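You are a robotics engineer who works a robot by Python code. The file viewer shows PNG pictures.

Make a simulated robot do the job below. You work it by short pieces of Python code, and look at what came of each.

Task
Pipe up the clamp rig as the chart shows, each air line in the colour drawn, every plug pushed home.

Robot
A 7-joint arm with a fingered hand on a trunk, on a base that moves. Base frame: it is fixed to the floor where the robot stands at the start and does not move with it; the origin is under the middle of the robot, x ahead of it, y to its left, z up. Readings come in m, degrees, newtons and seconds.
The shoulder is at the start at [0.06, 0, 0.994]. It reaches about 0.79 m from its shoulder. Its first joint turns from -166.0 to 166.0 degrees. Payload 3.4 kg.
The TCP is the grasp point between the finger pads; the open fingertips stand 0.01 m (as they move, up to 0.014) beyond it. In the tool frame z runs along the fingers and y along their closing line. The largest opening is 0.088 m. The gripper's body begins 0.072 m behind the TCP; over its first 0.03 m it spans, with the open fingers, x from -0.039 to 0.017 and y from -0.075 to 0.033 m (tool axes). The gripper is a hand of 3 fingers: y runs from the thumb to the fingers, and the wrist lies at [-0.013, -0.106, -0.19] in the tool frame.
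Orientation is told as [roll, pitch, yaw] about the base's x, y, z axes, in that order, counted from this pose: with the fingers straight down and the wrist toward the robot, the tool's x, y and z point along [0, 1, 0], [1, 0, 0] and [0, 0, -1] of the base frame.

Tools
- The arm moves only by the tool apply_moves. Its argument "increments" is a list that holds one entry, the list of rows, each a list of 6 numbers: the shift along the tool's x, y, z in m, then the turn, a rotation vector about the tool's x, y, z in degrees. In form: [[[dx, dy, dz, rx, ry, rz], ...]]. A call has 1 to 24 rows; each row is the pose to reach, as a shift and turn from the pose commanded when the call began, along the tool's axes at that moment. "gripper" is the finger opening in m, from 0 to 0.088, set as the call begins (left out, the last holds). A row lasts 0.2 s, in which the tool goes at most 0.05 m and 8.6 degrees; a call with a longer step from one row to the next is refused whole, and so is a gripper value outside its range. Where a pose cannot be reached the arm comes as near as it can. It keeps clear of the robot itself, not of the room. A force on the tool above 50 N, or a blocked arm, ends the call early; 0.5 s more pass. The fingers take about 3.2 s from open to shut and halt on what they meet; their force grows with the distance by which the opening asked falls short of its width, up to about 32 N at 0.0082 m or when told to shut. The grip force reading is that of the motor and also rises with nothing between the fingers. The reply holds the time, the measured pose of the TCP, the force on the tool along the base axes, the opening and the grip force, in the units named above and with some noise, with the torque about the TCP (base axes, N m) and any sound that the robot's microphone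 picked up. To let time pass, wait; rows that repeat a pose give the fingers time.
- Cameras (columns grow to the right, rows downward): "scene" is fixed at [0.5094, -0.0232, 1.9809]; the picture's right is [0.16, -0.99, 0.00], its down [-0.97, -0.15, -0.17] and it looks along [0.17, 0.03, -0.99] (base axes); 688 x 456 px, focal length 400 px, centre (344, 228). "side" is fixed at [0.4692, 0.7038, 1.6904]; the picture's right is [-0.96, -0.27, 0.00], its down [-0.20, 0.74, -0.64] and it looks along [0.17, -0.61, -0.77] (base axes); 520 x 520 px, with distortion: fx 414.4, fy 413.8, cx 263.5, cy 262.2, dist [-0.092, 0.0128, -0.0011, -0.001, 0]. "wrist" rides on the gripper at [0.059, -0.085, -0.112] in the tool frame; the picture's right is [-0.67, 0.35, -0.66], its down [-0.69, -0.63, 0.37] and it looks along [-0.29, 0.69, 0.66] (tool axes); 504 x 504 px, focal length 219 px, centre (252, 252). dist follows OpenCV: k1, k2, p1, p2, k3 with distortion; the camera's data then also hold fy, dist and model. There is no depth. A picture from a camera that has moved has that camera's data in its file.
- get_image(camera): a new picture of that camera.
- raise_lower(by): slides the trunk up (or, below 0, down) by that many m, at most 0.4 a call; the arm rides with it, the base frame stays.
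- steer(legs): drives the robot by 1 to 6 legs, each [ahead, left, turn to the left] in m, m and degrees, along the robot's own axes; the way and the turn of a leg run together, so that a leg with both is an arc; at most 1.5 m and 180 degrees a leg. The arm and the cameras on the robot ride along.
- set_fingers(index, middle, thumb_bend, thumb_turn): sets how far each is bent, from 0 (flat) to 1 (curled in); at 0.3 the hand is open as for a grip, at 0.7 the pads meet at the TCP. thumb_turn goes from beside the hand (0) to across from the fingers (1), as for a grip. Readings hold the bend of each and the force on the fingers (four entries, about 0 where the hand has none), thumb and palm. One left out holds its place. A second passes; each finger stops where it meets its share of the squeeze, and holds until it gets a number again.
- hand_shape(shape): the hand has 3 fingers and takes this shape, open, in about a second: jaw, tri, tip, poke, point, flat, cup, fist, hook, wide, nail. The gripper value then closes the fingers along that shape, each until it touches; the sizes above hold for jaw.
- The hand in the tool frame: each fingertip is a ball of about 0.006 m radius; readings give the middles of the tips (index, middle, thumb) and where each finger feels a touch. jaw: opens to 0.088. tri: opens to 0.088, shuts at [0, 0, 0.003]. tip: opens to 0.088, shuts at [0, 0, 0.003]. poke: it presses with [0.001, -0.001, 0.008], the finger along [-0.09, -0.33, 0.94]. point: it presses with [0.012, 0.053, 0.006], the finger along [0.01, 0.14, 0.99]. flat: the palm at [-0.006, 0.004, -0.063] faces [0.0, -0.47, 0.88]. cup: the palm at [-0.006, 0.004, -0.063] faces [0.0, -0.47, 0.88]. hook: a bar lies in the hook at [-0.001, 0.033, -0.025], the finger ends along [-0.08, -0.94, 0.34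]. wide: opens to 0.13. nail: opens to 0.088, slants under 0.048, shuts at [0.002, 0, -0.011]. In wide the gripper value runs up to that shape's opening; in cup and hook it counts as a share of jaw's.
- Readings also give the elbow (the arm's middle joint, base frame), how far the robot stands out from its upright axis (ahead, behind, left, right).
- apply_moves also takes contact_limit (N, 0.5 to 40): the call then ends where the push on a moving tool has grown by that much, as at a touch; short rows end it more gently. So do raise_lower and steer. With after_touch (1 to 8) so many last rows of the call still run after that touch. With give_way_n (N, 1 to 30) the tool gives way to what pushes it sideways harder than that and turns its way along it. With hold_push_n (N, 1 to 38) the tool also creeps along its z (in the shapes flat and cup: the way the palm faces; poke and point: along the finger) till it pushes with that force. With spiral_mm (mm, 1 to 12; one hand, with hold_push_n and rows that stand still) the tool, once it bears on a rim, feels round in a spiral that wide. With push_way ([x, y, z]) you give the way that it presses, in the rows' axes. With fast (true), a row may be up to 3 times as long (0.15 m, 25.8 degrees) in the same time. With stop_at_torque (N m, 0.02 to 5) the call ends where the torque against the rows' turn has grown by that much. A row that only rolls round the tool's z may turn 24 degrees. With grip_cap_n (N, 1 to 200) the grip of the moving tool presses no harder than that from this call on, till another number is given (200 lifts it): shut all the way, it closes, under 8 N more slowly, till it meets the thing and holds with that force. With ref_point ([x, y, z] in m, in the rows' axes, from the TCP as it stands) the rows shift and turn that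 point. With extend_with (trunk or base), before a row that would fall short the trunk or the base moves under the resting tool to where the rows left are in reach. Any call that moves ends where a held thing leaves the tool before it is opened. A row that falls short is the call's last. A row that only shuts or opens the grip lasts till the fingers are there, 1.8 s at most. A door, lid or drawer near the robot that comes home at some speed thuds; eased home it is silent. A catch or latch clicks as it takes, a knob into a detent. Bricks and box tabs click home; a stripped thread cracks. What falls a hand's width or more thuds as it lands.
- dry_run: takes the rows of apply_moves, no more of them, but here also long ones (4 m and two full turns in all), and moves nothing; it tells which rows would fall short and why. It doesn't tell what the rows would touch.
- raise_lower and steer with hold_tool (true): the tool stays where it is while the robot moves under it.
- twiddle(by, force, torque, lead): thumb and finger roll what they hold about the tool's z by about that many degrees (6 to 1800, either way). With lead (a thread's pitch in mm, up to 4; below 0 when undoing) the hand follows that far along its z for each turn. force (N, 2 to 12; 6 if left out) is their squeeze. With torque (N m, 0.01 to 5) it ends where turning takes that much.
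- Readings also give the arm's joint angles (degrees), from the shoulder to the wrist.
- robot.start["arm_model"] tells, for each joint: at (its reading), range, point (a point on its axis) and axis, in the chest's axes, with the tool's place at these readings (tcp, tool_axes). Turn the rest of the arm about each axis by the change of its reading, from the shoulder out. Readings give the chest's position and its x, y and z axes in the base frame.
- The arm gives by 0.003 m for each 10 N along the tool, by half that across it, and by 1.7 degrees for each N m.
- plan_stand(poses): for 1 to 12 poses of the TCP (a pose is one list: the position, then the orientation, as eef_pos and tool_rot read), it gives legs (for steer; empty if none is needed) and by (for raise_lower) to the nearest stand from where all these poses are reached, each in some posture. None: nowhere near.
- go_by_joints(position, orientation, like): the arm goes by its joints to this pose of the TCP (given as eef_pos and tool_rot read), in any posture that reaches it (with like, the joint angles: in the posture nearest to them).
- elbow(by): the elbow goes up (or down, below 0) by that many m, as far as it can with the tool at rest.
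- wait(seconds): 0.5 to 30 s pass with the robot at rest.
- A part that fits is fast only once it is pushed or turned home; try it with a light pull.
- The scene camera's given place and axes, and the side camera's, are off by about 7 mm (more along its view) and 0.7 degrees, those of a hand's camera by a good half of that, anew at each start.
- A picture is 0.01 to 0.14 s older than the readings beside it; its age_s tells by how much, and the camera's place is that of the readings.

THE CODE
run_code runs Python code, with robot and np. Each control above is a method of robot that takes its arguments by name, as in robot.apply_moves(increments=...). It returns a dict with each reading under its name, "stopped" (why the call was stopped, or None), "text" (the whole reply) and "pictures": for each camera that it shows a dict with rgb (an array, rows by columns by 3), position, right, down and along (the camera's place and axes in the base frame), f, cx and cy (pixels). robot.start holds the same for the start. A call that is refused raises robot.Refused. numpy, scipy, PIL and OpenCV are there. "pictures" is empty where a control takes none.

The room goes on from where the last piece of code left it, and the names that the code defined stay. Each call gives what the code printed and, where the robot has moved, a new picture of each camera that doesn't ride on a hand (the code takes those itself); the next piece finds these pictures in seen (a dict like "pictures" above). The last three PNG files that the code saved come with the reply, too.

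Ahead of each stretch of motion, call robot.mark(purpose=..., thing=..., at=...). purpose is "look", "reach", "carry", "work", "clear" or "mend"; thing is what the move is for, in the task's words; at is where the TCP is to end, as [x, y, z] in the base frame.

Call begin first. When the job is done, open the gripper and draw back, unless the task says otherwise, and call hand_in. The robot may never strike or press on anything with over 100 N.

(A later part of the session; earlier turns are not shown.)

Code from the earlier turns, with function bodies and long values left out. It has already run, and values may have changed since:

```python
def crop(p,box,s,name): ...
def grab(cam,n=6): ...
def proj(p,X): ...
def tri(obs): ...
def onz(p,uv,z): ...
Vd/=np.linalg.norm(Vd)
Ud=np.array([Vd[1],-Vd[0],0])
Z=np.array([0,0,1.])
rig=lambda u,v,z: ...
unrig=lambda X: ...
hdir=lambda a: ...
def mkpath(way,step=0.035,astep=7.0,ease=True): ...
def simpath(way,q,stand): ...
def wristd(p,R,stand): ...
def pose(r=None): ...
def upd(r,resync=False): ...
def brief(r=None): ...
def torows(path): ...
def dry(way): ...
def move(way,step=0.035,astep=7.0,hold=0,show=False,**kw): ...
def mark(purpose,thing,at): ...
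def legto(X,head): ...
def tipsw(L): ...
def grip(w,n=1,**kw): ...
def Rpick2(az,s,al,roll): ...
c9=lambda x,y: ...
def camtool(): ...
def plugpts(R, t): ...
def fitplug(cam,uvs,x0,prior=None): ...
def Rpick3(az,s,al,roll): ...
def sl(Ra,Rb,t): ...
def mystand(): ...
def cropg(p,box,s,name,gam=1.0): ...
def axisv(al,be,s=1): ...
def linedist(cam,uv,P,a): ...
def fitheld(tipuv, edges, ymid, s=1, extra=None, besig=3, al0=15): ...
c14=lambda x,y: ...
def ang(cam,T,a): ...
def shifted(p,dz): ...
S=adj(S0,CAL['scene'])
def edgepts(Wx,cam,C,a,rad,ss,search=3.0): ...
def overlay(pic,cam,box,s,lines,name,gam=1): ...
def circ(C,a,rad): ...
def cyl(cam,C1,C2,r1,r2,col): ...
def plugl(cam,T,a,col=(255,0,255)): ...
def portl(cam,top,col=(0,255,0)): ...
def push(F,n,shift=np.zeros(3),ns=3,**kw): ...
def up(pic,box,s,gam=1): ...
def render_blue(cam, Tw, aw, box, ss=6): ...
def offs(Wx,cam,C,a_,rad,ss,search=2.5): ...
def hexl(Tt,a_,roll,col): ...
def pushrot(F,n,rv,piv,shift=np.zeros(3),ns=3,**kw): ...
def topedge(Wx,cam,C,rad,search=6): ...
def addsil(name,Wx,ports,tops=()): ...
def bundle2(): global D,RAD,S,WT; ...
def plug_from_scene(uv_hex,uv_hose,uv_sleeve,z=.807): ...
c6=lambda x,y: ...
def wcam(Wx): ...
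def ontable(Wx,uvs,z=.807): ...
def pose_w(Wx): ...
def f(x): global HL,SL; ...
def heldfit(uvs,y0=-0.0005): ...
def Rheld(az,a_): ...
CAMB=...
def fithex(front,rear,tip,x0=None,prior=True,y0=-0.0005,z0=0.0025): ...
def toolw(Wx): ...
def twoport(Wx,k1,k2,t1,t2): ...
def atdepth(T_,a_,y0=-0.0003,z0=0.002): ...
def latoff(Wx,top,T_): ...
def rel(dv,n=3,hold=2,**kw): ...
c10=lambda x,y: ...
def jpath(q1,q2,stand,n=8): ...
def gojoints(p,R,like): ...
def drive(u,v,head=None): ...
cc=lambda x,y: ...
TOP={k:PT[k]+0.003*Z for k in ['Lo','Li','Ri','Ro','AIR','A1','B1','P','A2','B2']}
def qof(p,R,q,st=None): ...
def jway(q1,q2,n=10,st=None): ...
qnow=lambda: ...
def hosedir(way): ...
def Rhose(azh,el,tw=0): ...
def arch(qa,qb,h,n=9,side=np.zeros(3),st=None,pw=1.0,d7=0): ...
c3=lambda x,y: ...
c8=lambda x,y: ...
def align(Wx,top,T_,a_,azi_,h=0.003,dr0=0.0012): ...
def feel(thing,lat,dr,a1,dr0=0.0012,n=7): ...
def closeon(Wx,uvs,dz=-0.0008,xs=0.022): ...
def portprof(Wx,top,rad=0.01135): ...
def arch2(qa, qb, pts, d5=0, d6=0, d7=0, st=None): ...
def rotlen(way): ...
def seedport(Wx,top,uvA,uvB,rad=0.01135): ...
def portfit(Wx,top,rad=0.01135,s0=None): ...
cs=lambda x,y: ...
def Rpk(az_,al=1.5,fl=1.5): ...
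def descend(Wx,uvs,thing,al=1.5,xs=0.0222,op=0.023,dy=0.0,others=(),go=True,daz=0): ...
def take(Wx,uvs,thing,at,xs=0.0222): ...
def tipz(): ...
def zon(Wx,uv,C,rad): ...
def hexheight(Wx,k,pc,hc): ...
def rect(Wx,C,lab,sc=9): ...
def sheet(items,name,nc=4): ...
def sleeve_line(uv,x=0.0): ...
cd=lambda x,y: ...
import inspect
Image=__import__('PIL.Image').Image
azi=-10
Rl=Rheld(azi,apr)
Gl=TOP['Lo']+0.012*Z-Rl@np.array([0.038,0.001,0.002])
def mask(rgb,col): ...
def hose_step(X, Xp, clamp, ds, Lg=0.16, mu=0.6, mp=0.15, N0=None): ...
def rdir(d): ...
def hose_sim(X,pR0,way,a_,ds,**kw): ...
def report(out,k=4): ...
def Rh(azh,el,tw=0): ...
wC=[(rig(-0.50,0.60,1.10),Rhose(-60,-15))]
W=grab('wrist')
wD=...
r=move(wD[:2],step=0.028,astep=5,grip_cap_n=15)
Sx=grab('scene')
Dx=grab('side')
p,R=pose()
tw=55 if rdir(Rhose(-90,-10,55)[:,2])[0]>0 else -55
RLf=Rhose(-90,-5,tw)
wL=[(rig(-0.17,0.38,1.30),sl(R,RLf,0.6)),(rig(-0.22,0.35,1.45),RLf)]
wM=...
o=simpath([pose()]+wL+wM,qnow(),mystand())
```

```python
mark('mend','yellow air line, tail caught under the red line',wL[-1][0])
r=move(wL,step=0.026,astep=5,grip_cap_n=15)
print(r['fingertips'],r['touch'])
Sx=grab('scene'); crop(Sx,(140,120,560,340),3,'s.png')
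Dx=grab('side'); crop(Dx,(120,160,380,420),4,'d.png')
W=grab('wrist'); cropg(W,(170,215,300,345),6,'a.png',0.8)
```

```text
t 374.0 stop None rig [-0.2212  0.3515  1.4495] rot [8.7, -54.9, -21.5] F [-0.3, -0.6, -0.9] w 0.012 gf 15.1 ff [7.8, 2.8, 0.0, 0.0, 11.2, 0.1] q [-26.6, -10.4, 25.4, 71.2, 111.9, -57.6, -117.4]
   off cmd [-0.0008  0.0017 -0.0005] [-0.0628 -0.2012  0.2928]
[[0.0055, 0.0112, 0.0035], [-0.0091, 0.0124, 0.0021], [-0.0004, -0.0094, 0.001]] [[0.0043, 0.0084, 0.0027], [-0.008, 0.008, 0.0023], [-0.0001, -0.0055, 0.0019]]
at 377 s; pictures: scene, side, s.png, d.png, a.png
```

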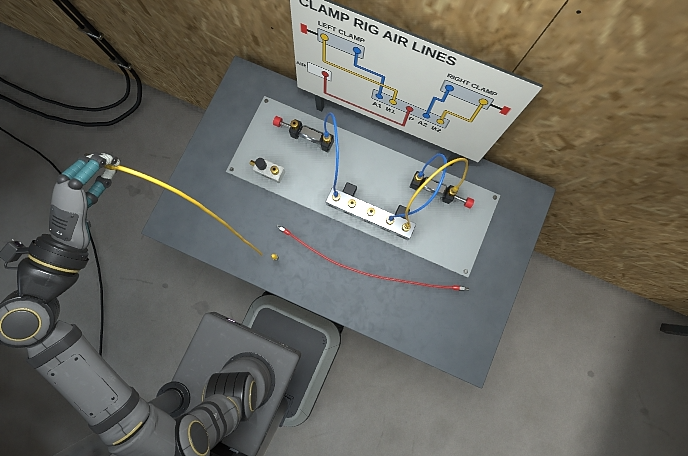

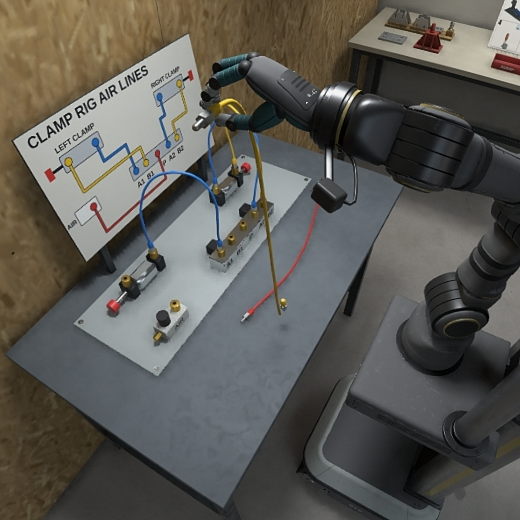

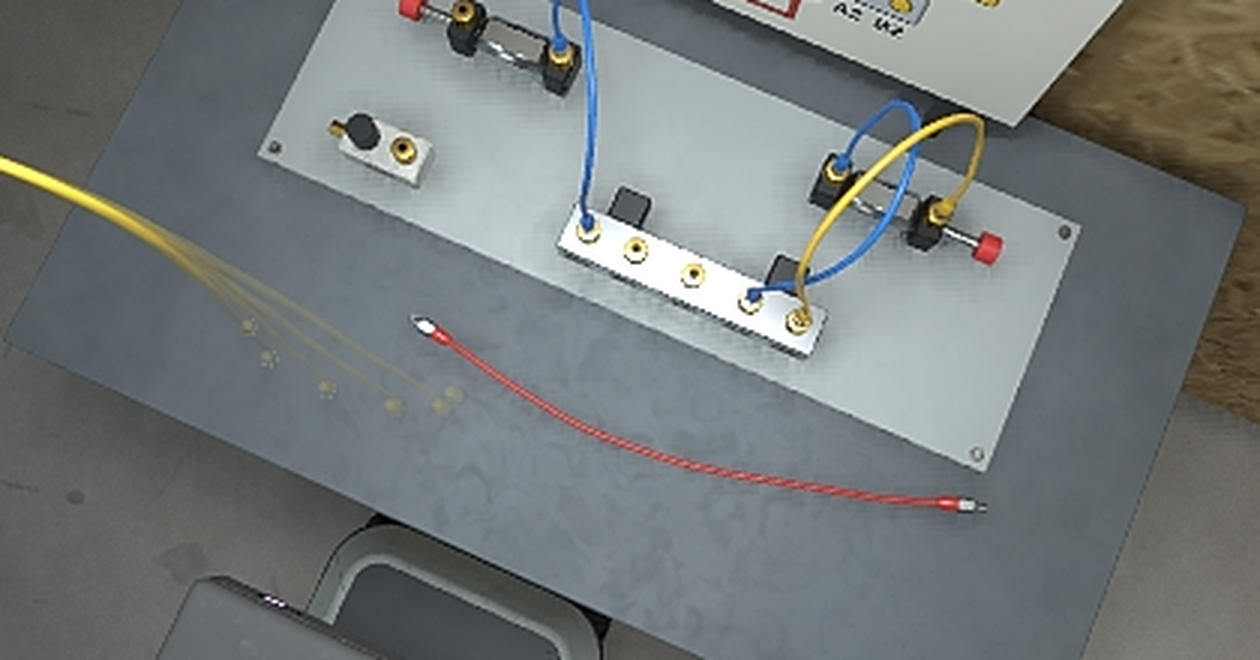

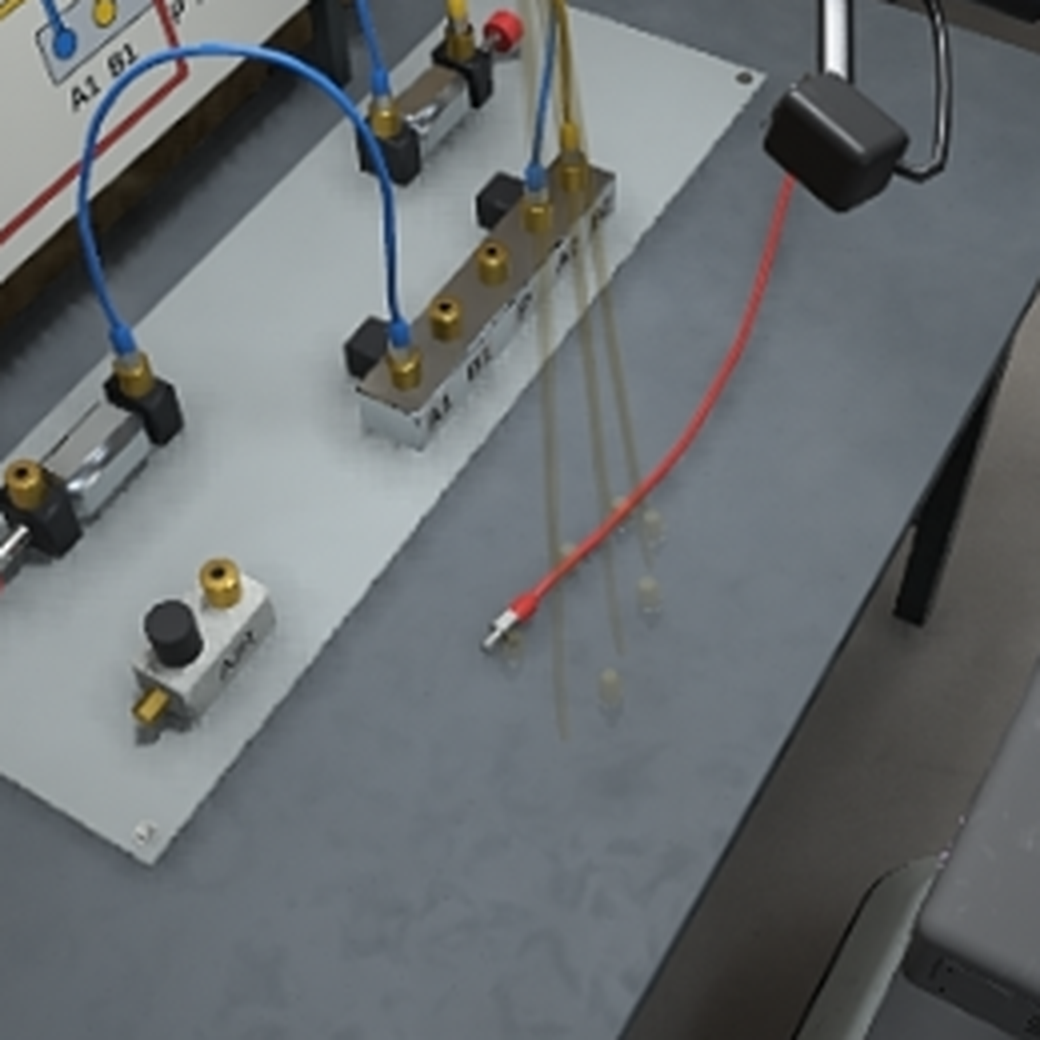

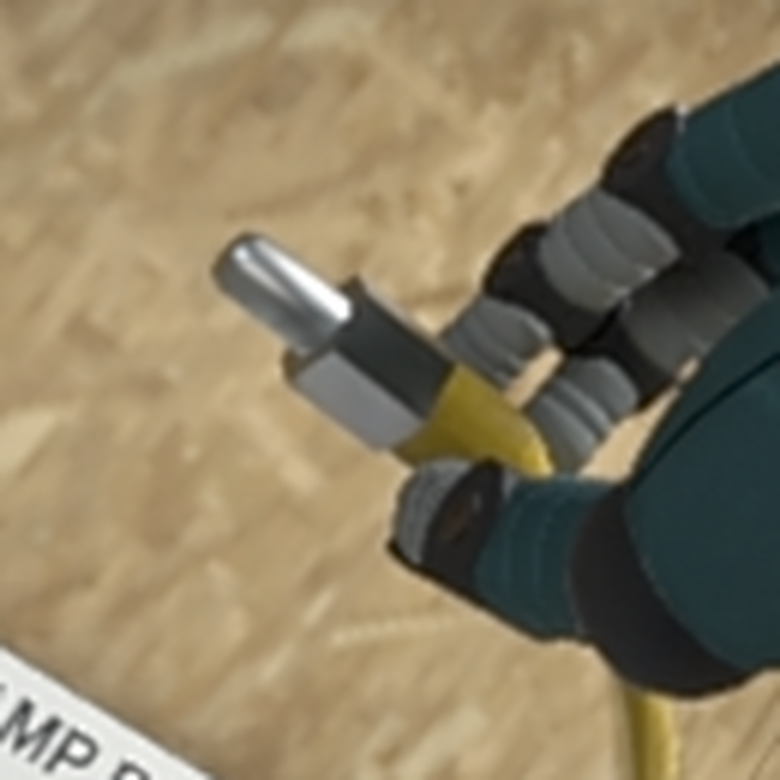

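```python
ims=[];imd=[]
for i in range(3):
    a1=robot.get_image(camera='scene'); a2=robot.get_image(camera='side')
    ims.append(a1['pictures']['scene']['rgb'][200:300,200:340]); imd.append(a2['pictures']['side']['rgb'][270:370,210:350]); print(a1.get('clock'),a2.get('clock'))
Image.fromarray(np.vstack([np.hstack(ims),np.hstack(imd)])).resize((420*3,200*3),Image.BICUBIC).save('s.png')
```

```text
None None
None None
None None
at 382 s; pictures: s.png
```

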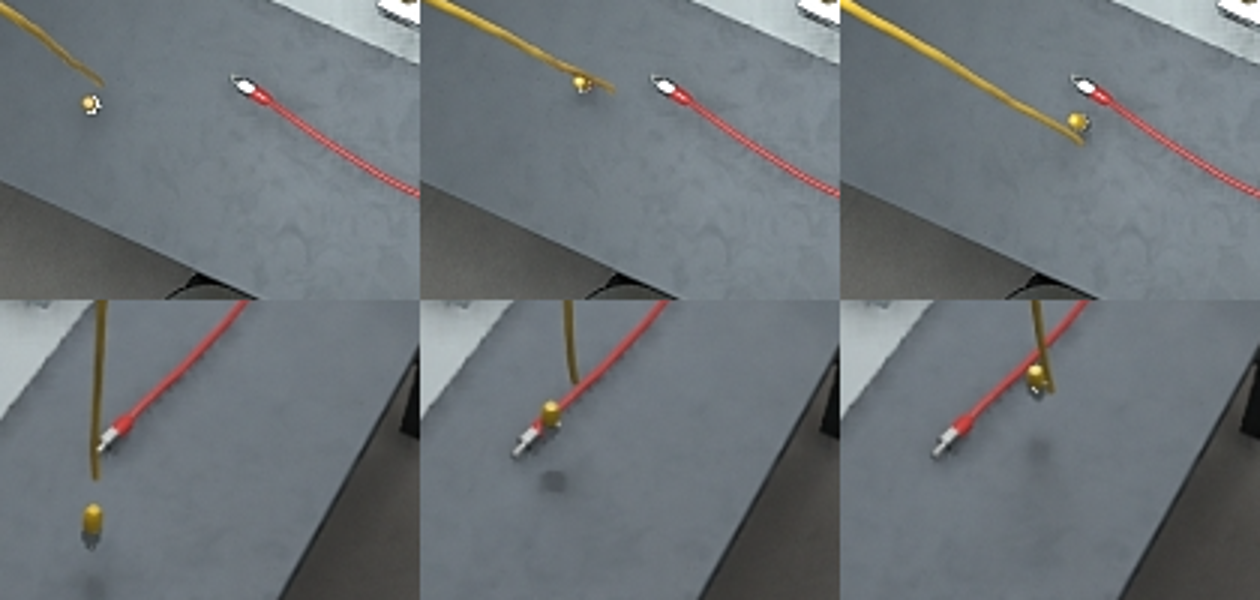

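```python
mark('carry','yellow air line, plug to the left clamp outer port',Gl)
wM=[(rig(-0.245,0.41,1.37),RLf),(rig(-0.12,0.41,1.265),sl(RLf,Rl,0.25)),(rig(0.04,0.37,1.11),sl(RLf,Rl,0.7)),(Gl+0.045*Z-0.01*Ud+0.005*Vd,Rl)]
o=simpath([pose()]+wM+[(Gl,Rl)],qnow(),mystand()); print(o[0],o[1],o[2])
assert o[2]<0.002
r=move(wM,step=0.024,astep=5,grip_cap_n=15)
print(r['fingertips'],r['touch'])
Sx=grab('scene'); crop(Sx,(140,120,560,340),3,'s.png')
Dx=grab('side'); crop(Dx,(80,160,340,420),4,'d.png')
W=grab('wrist'); cropg(W,(0,0,504,504),2,'a.png',0.8)
```

```text
[ -6.3428  67.1173  12.6896  61.5312 -25.5523 -37.3694 -76.1146] 47.39543924056909 0.00013079506941484205
t 390.0 stop None rig [0.1334 0.3161 0.9699] rot [-86.3, -3.8, 65.1] F [-0.8, -0.2, 0.4] w 0.012 gf 14.9 ff [8.1, 2.7, 0.0, 0.0, 11.1, 0.0] q [-7.8, 58.0, 10.4, 69.0, -23.0, -36.2, -75.0]
   off cmd [-0.0002  0.0007 -0.0005] [-0.0974  0.2652  0.0333]
[[0.0055, 0.0112, 0.0035], [-0.0091, 0.0124, 0.0021], [-0.0004, -0.0077, 0.0005]] [[0.005, 0.0089, 0.0016], [-0.0071, 0.0079, 0.0017], [-0.0005, -0.005, 0.0018]]
at 390 s; pictures: scene, side, s.png, d.png, a.png
```

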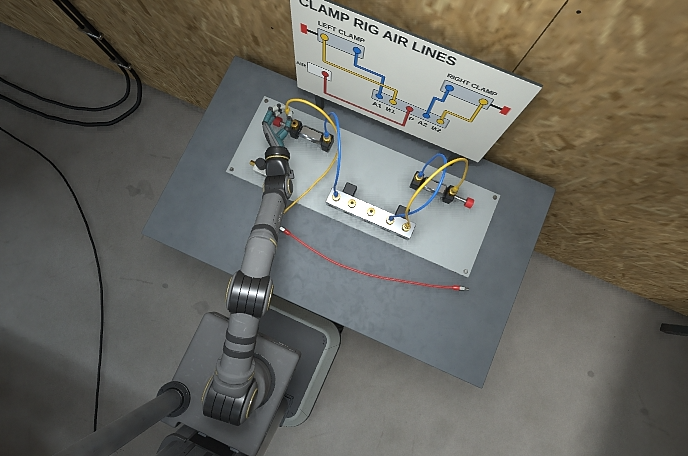

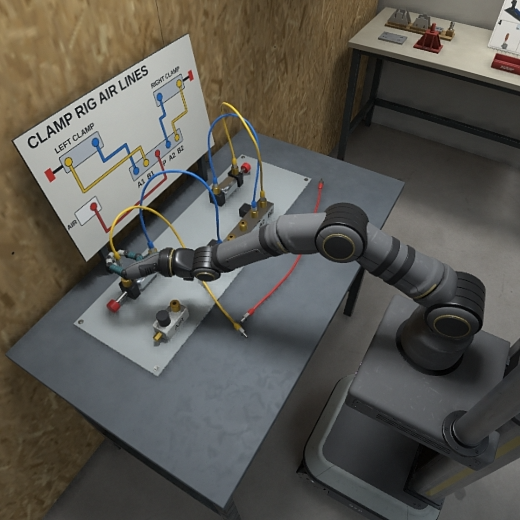

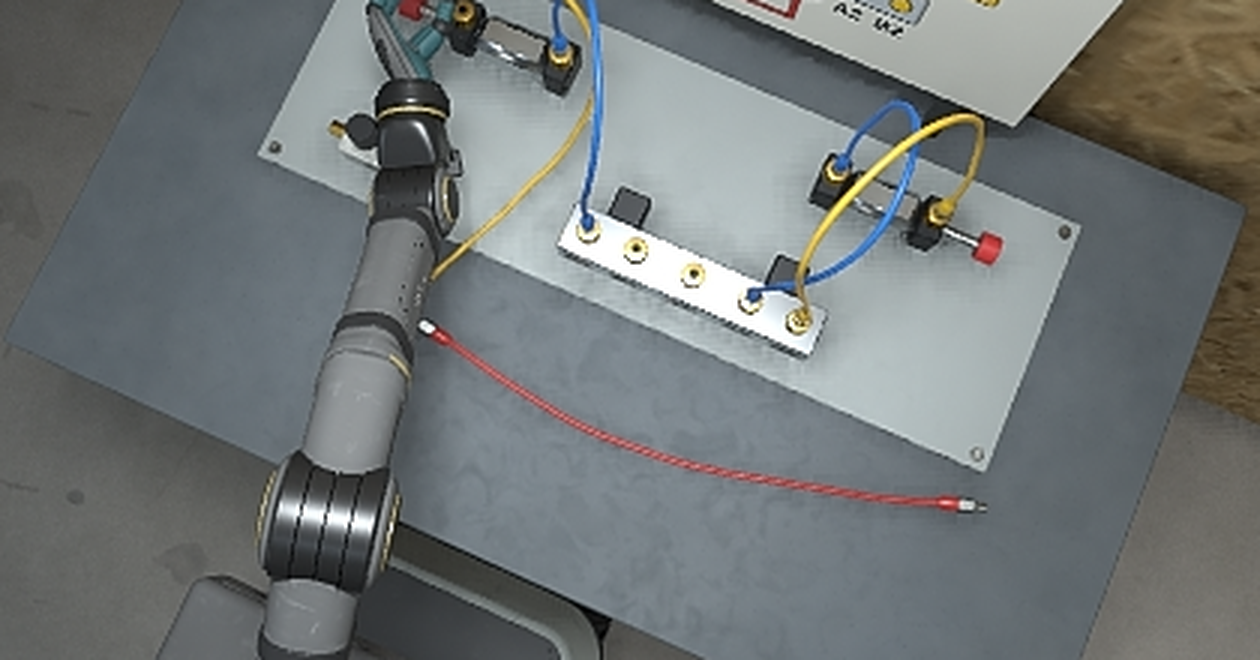

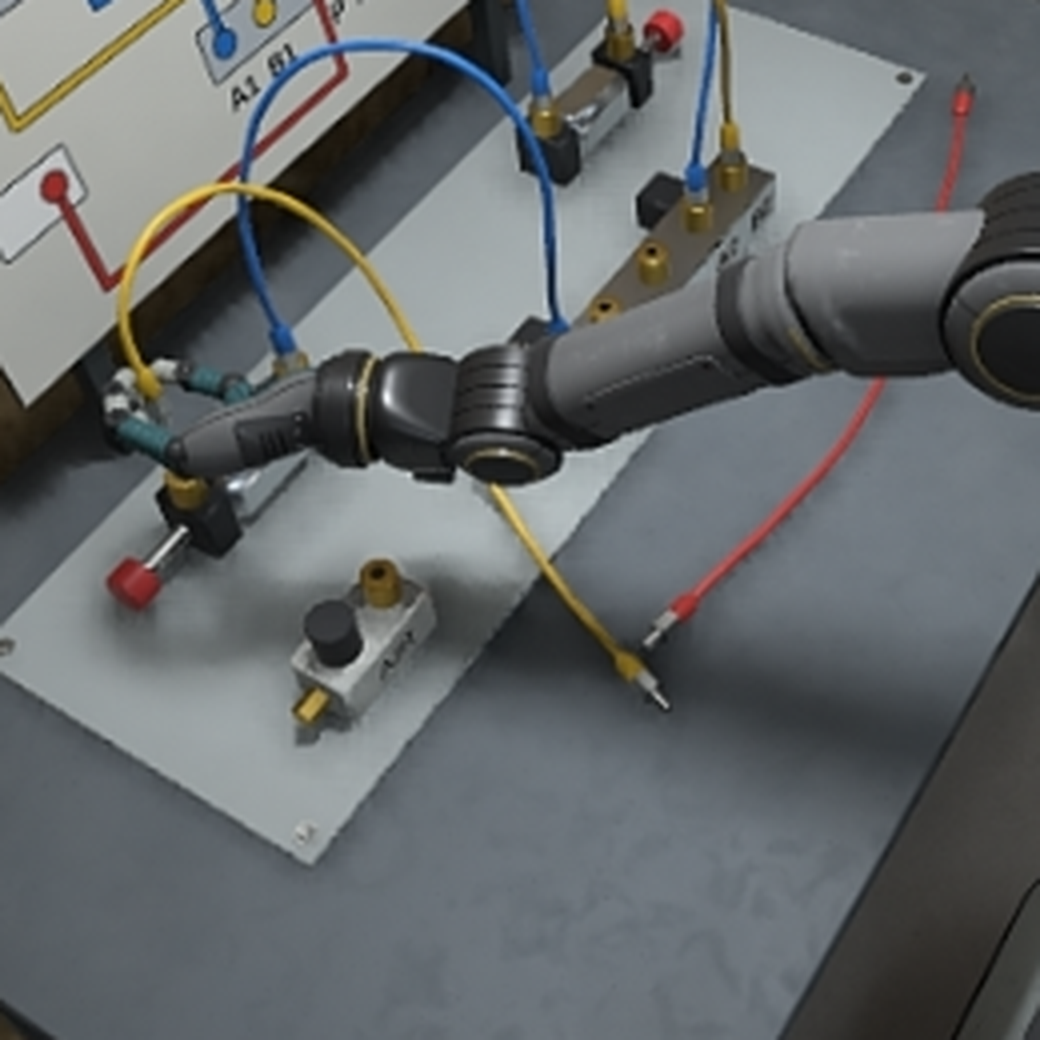

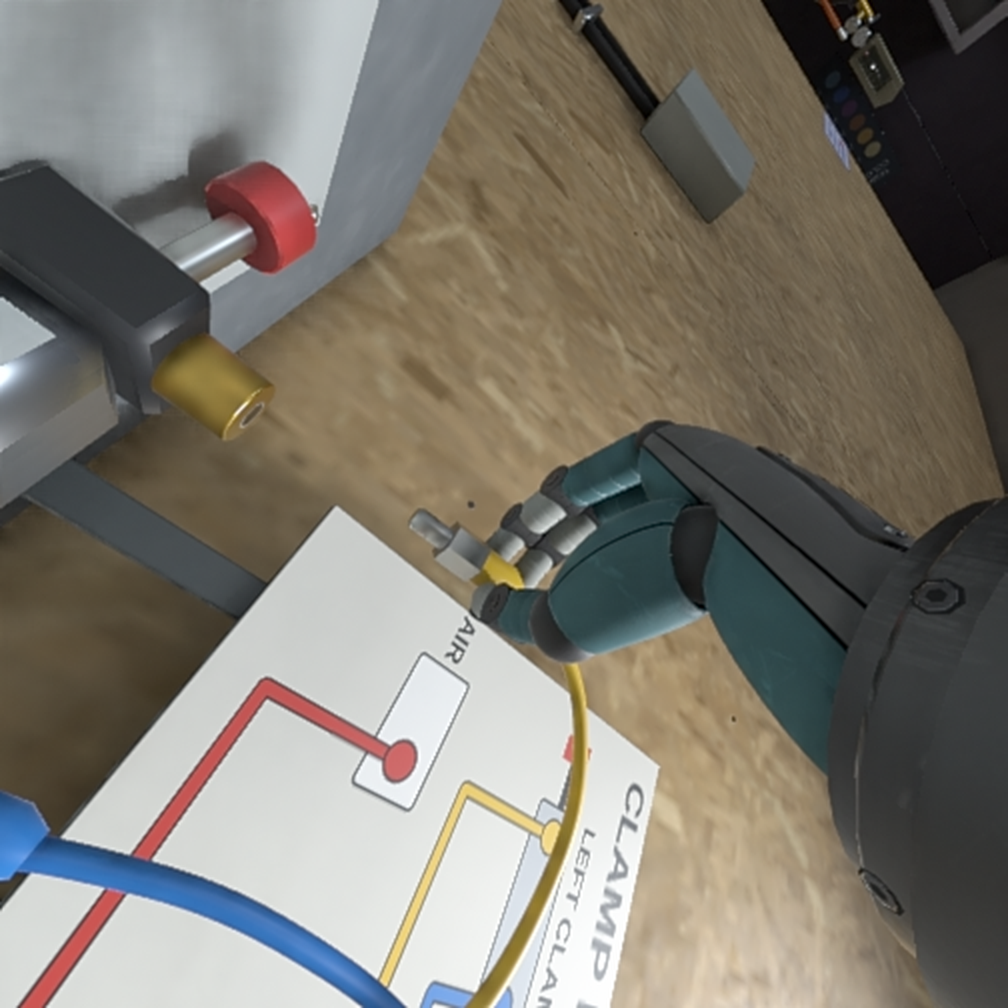

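```python
W_lo1=W
print(proj(W,TOP['Lo']), (253/2,413/2))
cropg(W,(65,155,155,245),12,'b.png',0.8)
r=move([(Gl,Rl)],step=0.012,astep=3,hold=1,grip_cap_n=15)
print(r['fingertips'],r['touch'])
p,R=pose(); c=unrig(p+CAMB@R.T); print(c.min(0),c.max(0))
W=grab('wrist'); cropg(W,(150,205,280,335),9,'a.png',0.8)
cropg(W,(0,0,504,504),2,'c.png',0.8)
```

```text
[[116.845  206.6624]] (126.5, 206.5)
t 391.4 stop None rig [0.1432 0.3105 0.9248] rot [-86.3, -3.8, 65.1] F [-0.5, -0.2, -0.5] w 0.012 gf 15.4 ff [8.0, 2.7, 0.1, 0.0, 11.1, 0.0] q [-7.9, 66.3, 9.6, 62.4, -24.6, -38.2, -74.2]
   off cmd [-0.0006  0.0001 -0.0006] [-0.0974  0.2652  0.0333]
[[0.0055, 0.0112, 0.0035], [-0.0091, 0.0124, 0.0021], [-0.0004, -0.0077, 0.0005]] [[0.0056, 0.0088, 0.0017], [-0.0076, 0.0084, 0.0021], [0.0002, -0.0052, 0.0029]]
[-0.0166  0.2227  0.8447] [0.0222 0.2619 0.8819]
at 391 s; pictures: scene, side, b.png, a.png, c.png
```

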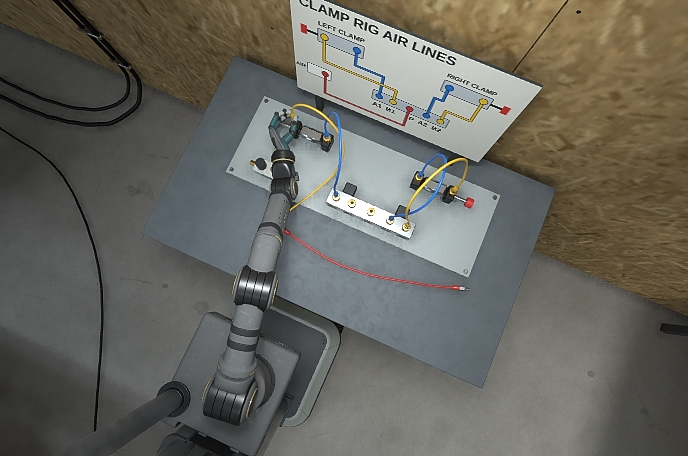

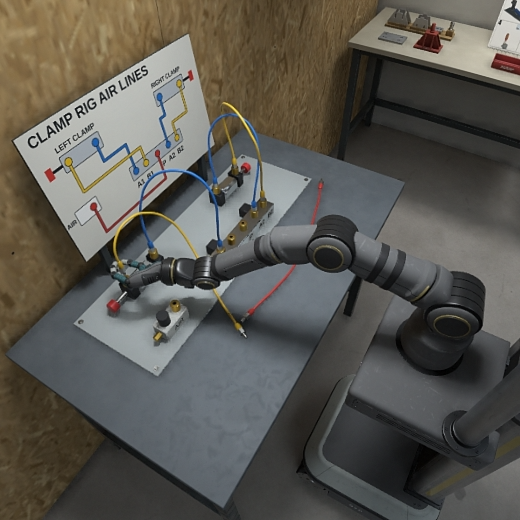

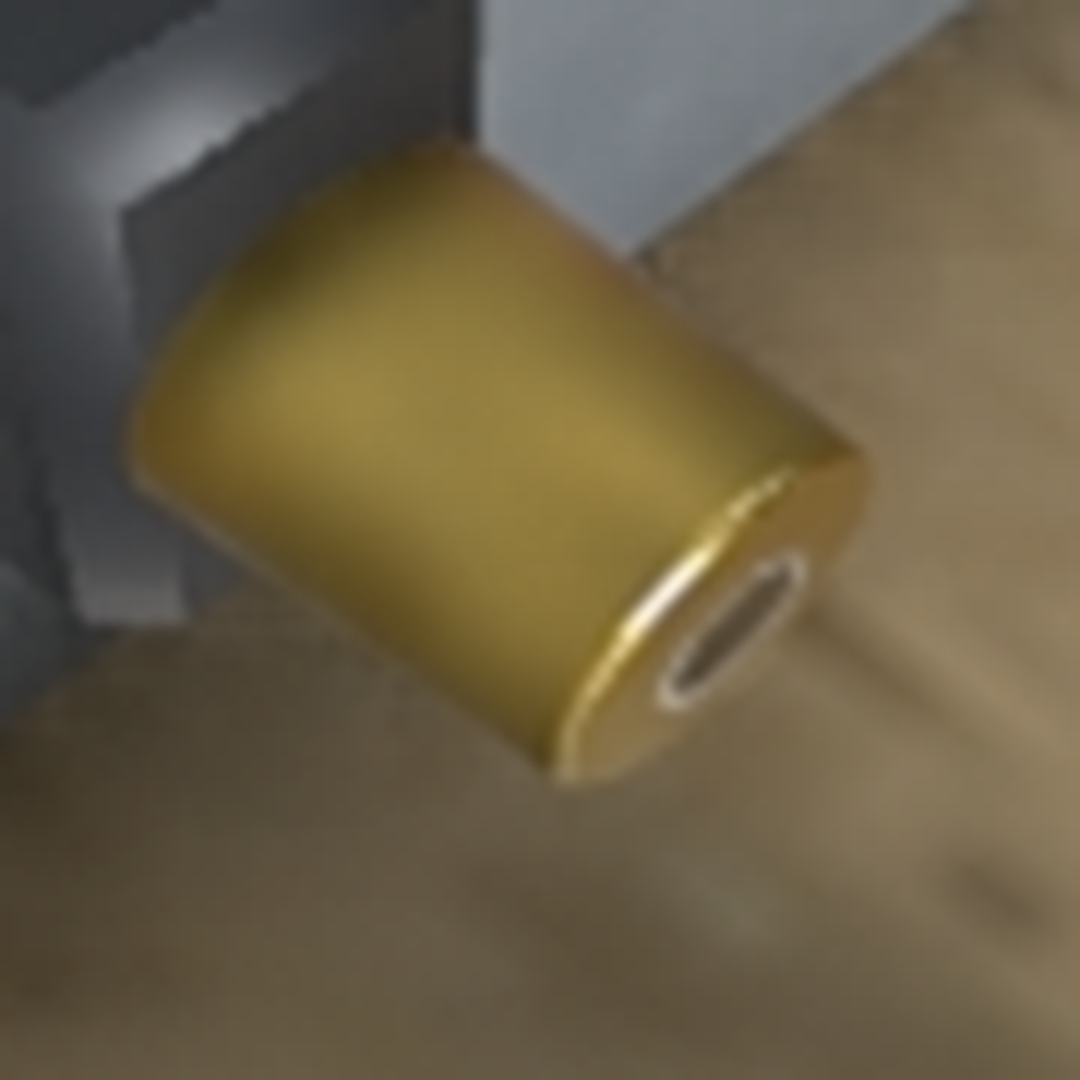

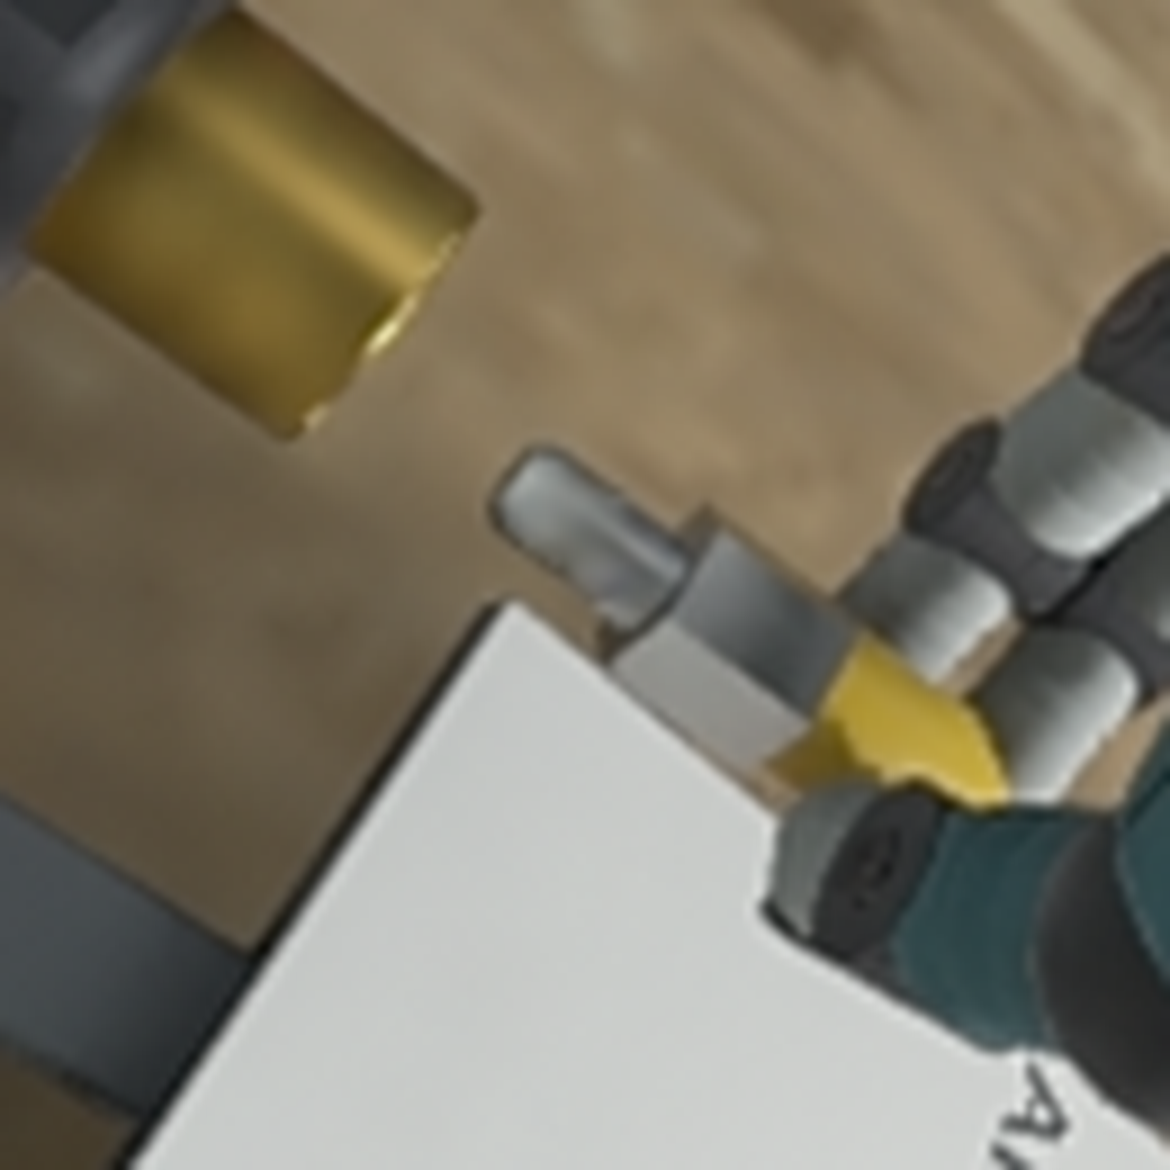

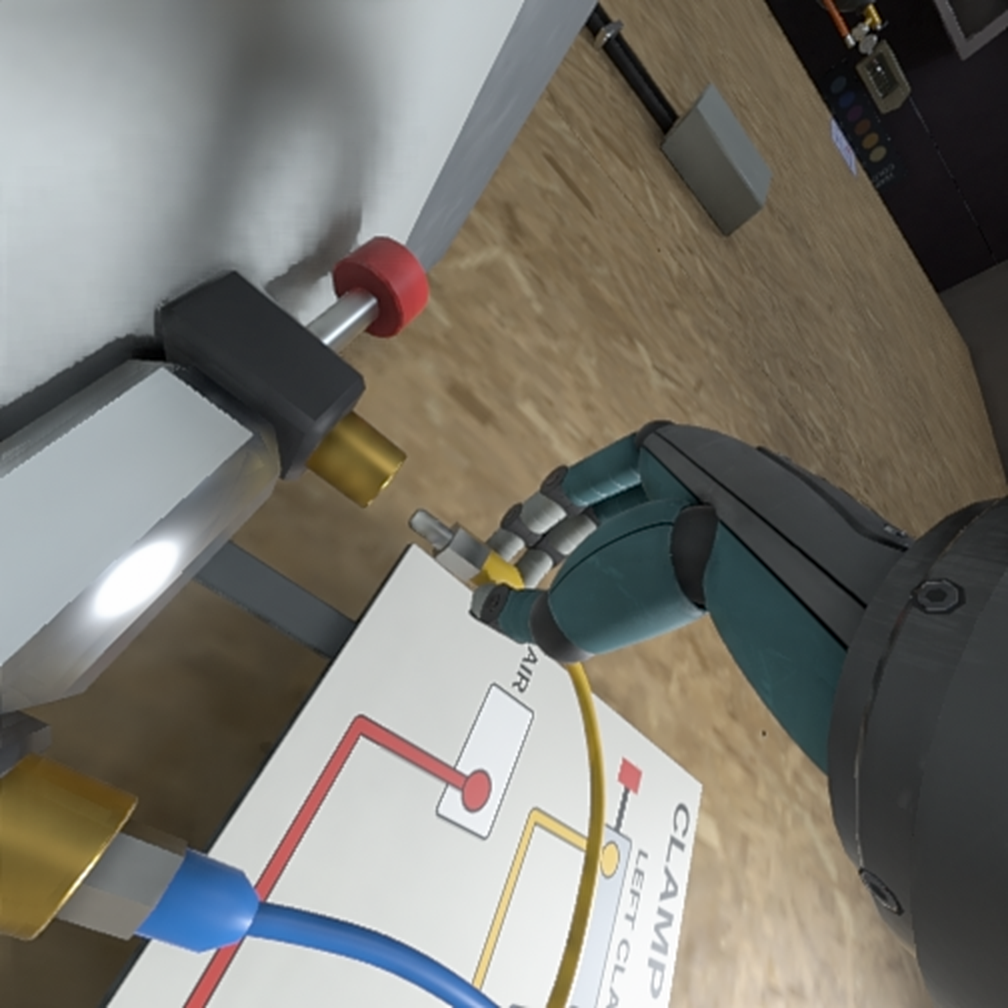

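```python
c7=lambda x,y: tuple(np.array(cc(x,y))+np.array([0,-25]))
print(cc(0,0),c7(0,0))
fr={-60:c7(597,635),0:c7(608,666),60:c7(672,612),120:c7(722,530),180:c7(708,505)}
re={0:c7(757,772),60:c7(812,720),120:c7(860,637)}
T,a=fithex(fr,re,c7(512,470),prior=False)
Tfree=T.copy()
T=atdepth(T,a,0.0018,0.002); print(T,a)
top=seedport(W,TOP['Lo'],c7(482,208),c7(290,443)); off=top-TOP['Lo']; print(unrig(top),off)
lat,dr,a1=latoff(W,top,T); print(lat,dr,a1)
o0=np.array(cc(0,0))-np.array([150,230])
uv1=np.array([65+722/12,155+622/12])+o0
Pt=tri([(W_lo1,uv1),(W,c7(386,325.5))]); print('tri',Pt)
try:
    Pt=np.array(Pt[0] if isinstance(Pt,tuple) else Pt); print(unrig(Pt),(Pt-top)@hdir(a1))
except Exception as e: print(e)
try: print(twoport(W,'Lo','Li',top,TOP['Li']+off))
except Exception as e: print('twoport',e)
print(unrig(TOP['Li']),proj(W,TOP['Li']+off))
```

```text
(150.0, 230.0) (np.float64(150.0), np.float64(205.0))
tip [0.0365 0.0022 0.0056] at x=0 [0.     0.0052 0.0031] al 3.9 be -4.7 rms 1.2
[0.037  0.0004 0.0032] [ 0.9943 -0.0815  0.0681]
range by corners 0.15422041547588858 nominal 0.14844611860439733
[0.1429 0.3165 0.8755] [-0.0005  0.0026  0.    ]
tip [0.1426 0.3132 0.8892] left of port by -2.77 mm range tip 0.1467 port(by width) 0.1483 [3.91 6.36]
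-0.002771828594120014 -0.0016922383756867443 26.80427426671385
tri (array([0.9707, 0.2047, 0.8777]), [np.float64(0.0004218037407389708), np.float64(0.00042180374073895303)])
[0.1467 0.3189 0.8777] 0.00443908348185972
Lo by pair [0.1432 0.3166] by width [0.1428 0.3164 0.8755] Li [0.145  0.2106 0.8755] dia 0.02276104557625639 0.022346560204655547 [3.91 6.36 4.55 1.33]
[0.9668 0.2034 0.8755]
[0.1438 0.2087 0.8755] [[ 33.9983 437.0137]]
at 391 s; pictures: none, as the robot has not moved
```

```python
Gi,Ri_=align(W,top,T,a,azi,dr0=0.0014)
r=move([(Gi,Ri_)],step=0.005,astep=2.5,hold=1)
W=grab('wrist'); cropg(W,(170,215,300,345),9,'a.png',0.8)
top=portfit(W,top) if False else top
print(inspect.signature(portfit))
lat,dr,a1=latoff(W,top,T); print(lat,dr,a1)
print(twoport(W,'Lo','Li',top,TOP['Li']+off))
p,R=pose(); c=unrig(p+CAMB@R.T); print(c.min(0),c.max(0))
```

```text
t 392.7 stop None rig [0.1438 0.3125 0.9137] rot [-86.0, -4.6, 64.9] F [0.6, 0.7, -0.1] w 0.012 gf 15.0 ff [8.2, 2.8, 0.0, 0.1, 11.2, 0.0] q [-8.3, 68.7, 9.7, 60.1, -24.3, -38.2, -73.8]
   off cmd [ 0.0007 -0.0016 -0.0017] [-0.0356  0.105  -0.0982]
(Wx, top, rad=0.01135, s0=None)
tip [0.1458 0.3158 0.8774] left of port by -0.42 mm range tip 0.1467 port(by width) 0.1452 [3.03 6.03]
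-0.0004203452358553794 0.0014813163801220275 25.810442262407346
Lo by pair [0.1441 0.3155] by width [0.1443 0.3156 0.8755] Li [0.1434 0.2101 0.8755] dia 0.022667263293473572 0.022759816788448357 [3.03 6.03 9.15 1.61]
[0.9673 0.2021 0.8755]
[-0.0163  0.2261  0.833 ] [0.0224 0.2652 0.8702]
at 393 s; pictures: scene, side, a.png
```

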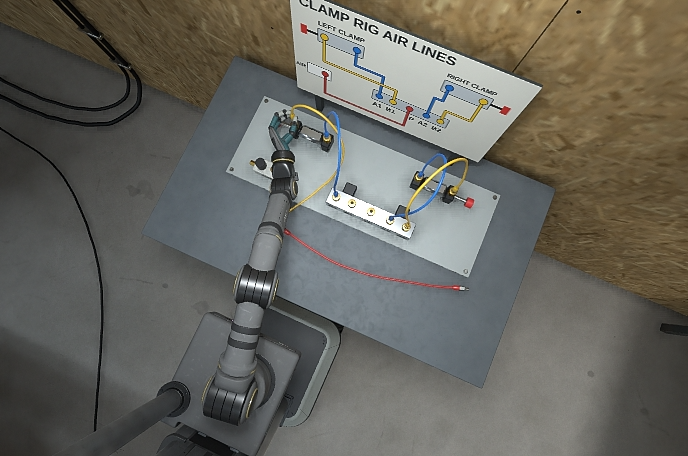

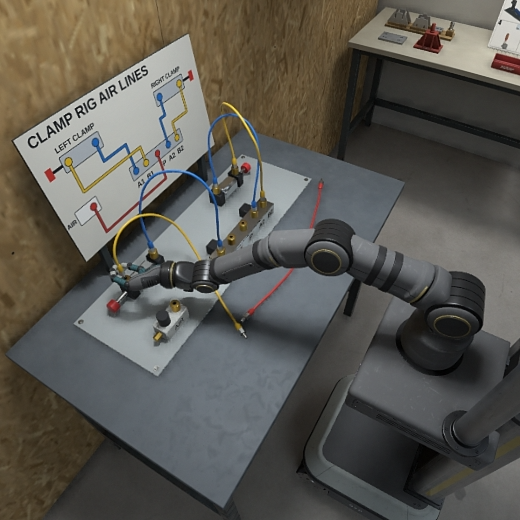

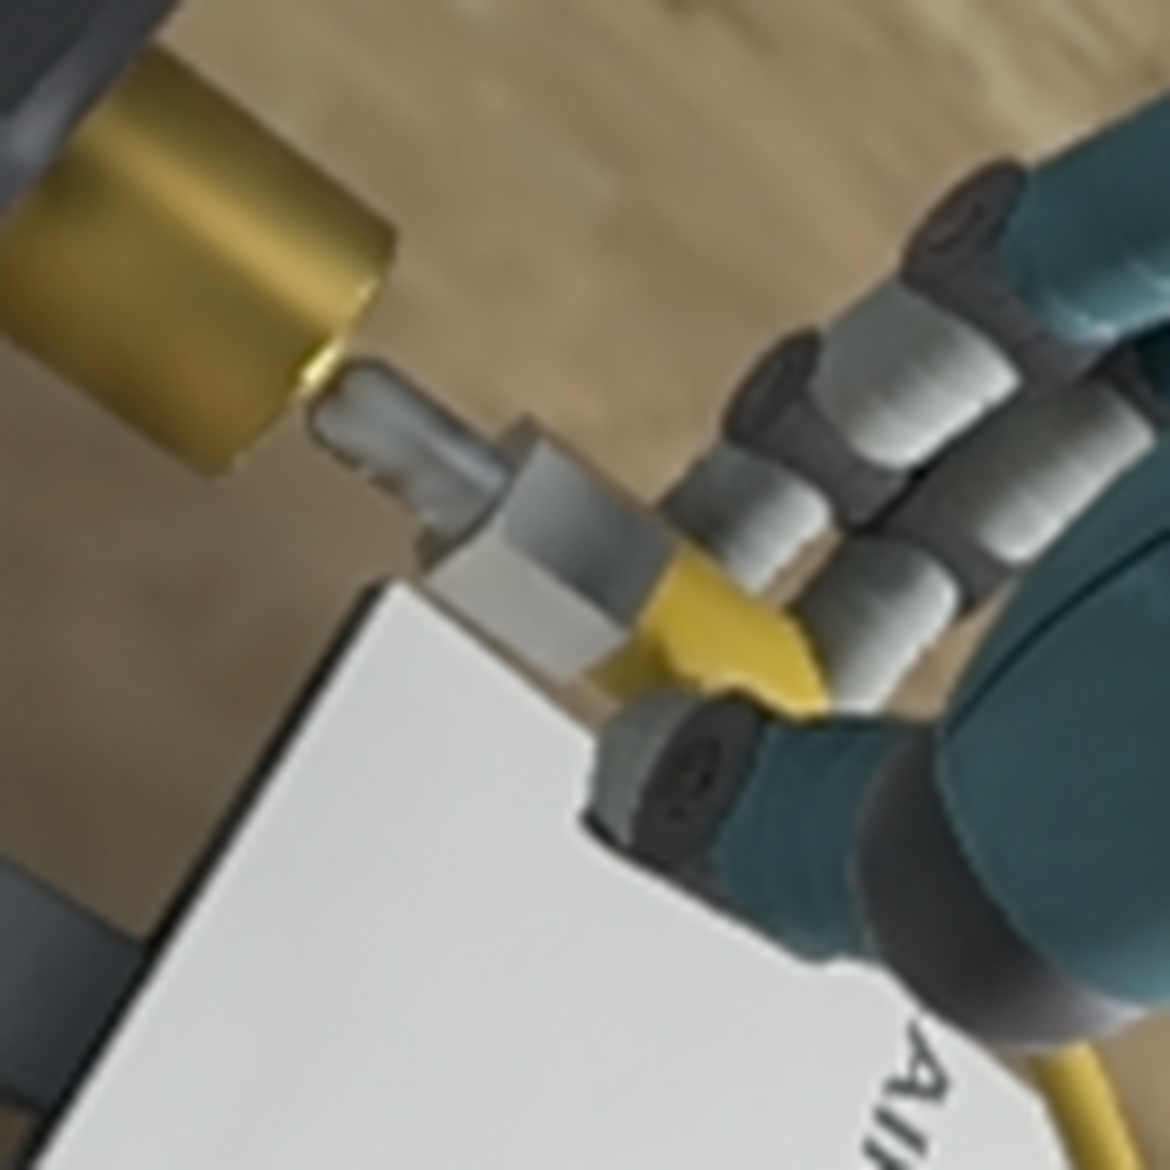

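```python
r=feel('yellow air line plug into the left clamp outer port',lat,0.0004,a1,dr0=0,n=8)
print('tipz',tipz(),top[2])
if tipz()<top[2]-0.0025:
    p,R=pose()
    r=pushrot(21,12,np.radians(1.5)*hdir(a1+90),p+R@(T*0.5),grip_cap_n=26)
    print('tipz',tipz(), [l for l in r['text'].split('\n') if 'heard' in l])
W=grab('wrist'); cropg(W,(170,215,300,345),9,'a.png',0.8)
```

```text
t 394.7 stop None rig [0.1444 0.3142 0.9072] rot [-86.1, -4.6, 64.9] F [0.7, 0.1, 3.0] w 0.0121 gf 14.8 ff [8.9, 3.6, 0.0, 0.1, 12.7, 0.0] q [-8.5, 69.9, 9.6, 59.3, -24.2, -38.8, -74.1]
  meanF [-0.05, -0.19, 1.67] touch [[0.0052, 0.009, 0.0017], [-0.0077, 0.008, 0.0026], [-0.0002, -0.005, 0.002]] | []
sank 0.00649999999999995
tip z 0.8702677470584126
tipz 0.8702677470584126 0.8754811132947322
tip z 0.8702677470584126
t 397.6 stop None rig [0.1442 0.315  0.8937] rot [-85.7, -4.3, 65.0] F [-0.8, -0.4, 15.1] w 0.0073 gf 25.8 ff [14.4, 11.0, 0.0, 0.1, 26.9, 0.0] q [-8.9, 72.5, 9.3, 57.1, -24.3, -38.6, -73.9]
  meanF [-0.45, 0.54, 15.06] touch [[0.0019, 0.0093, 0.0018], [-0.0119, 0.0101, 0.0032], [-0.0083, -0.0039, 0.0004]] | []
tip z 0.8564062185312085
tipz 0.8564062185312085 []
at 398 s; pictures: scene, side, a.png
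```

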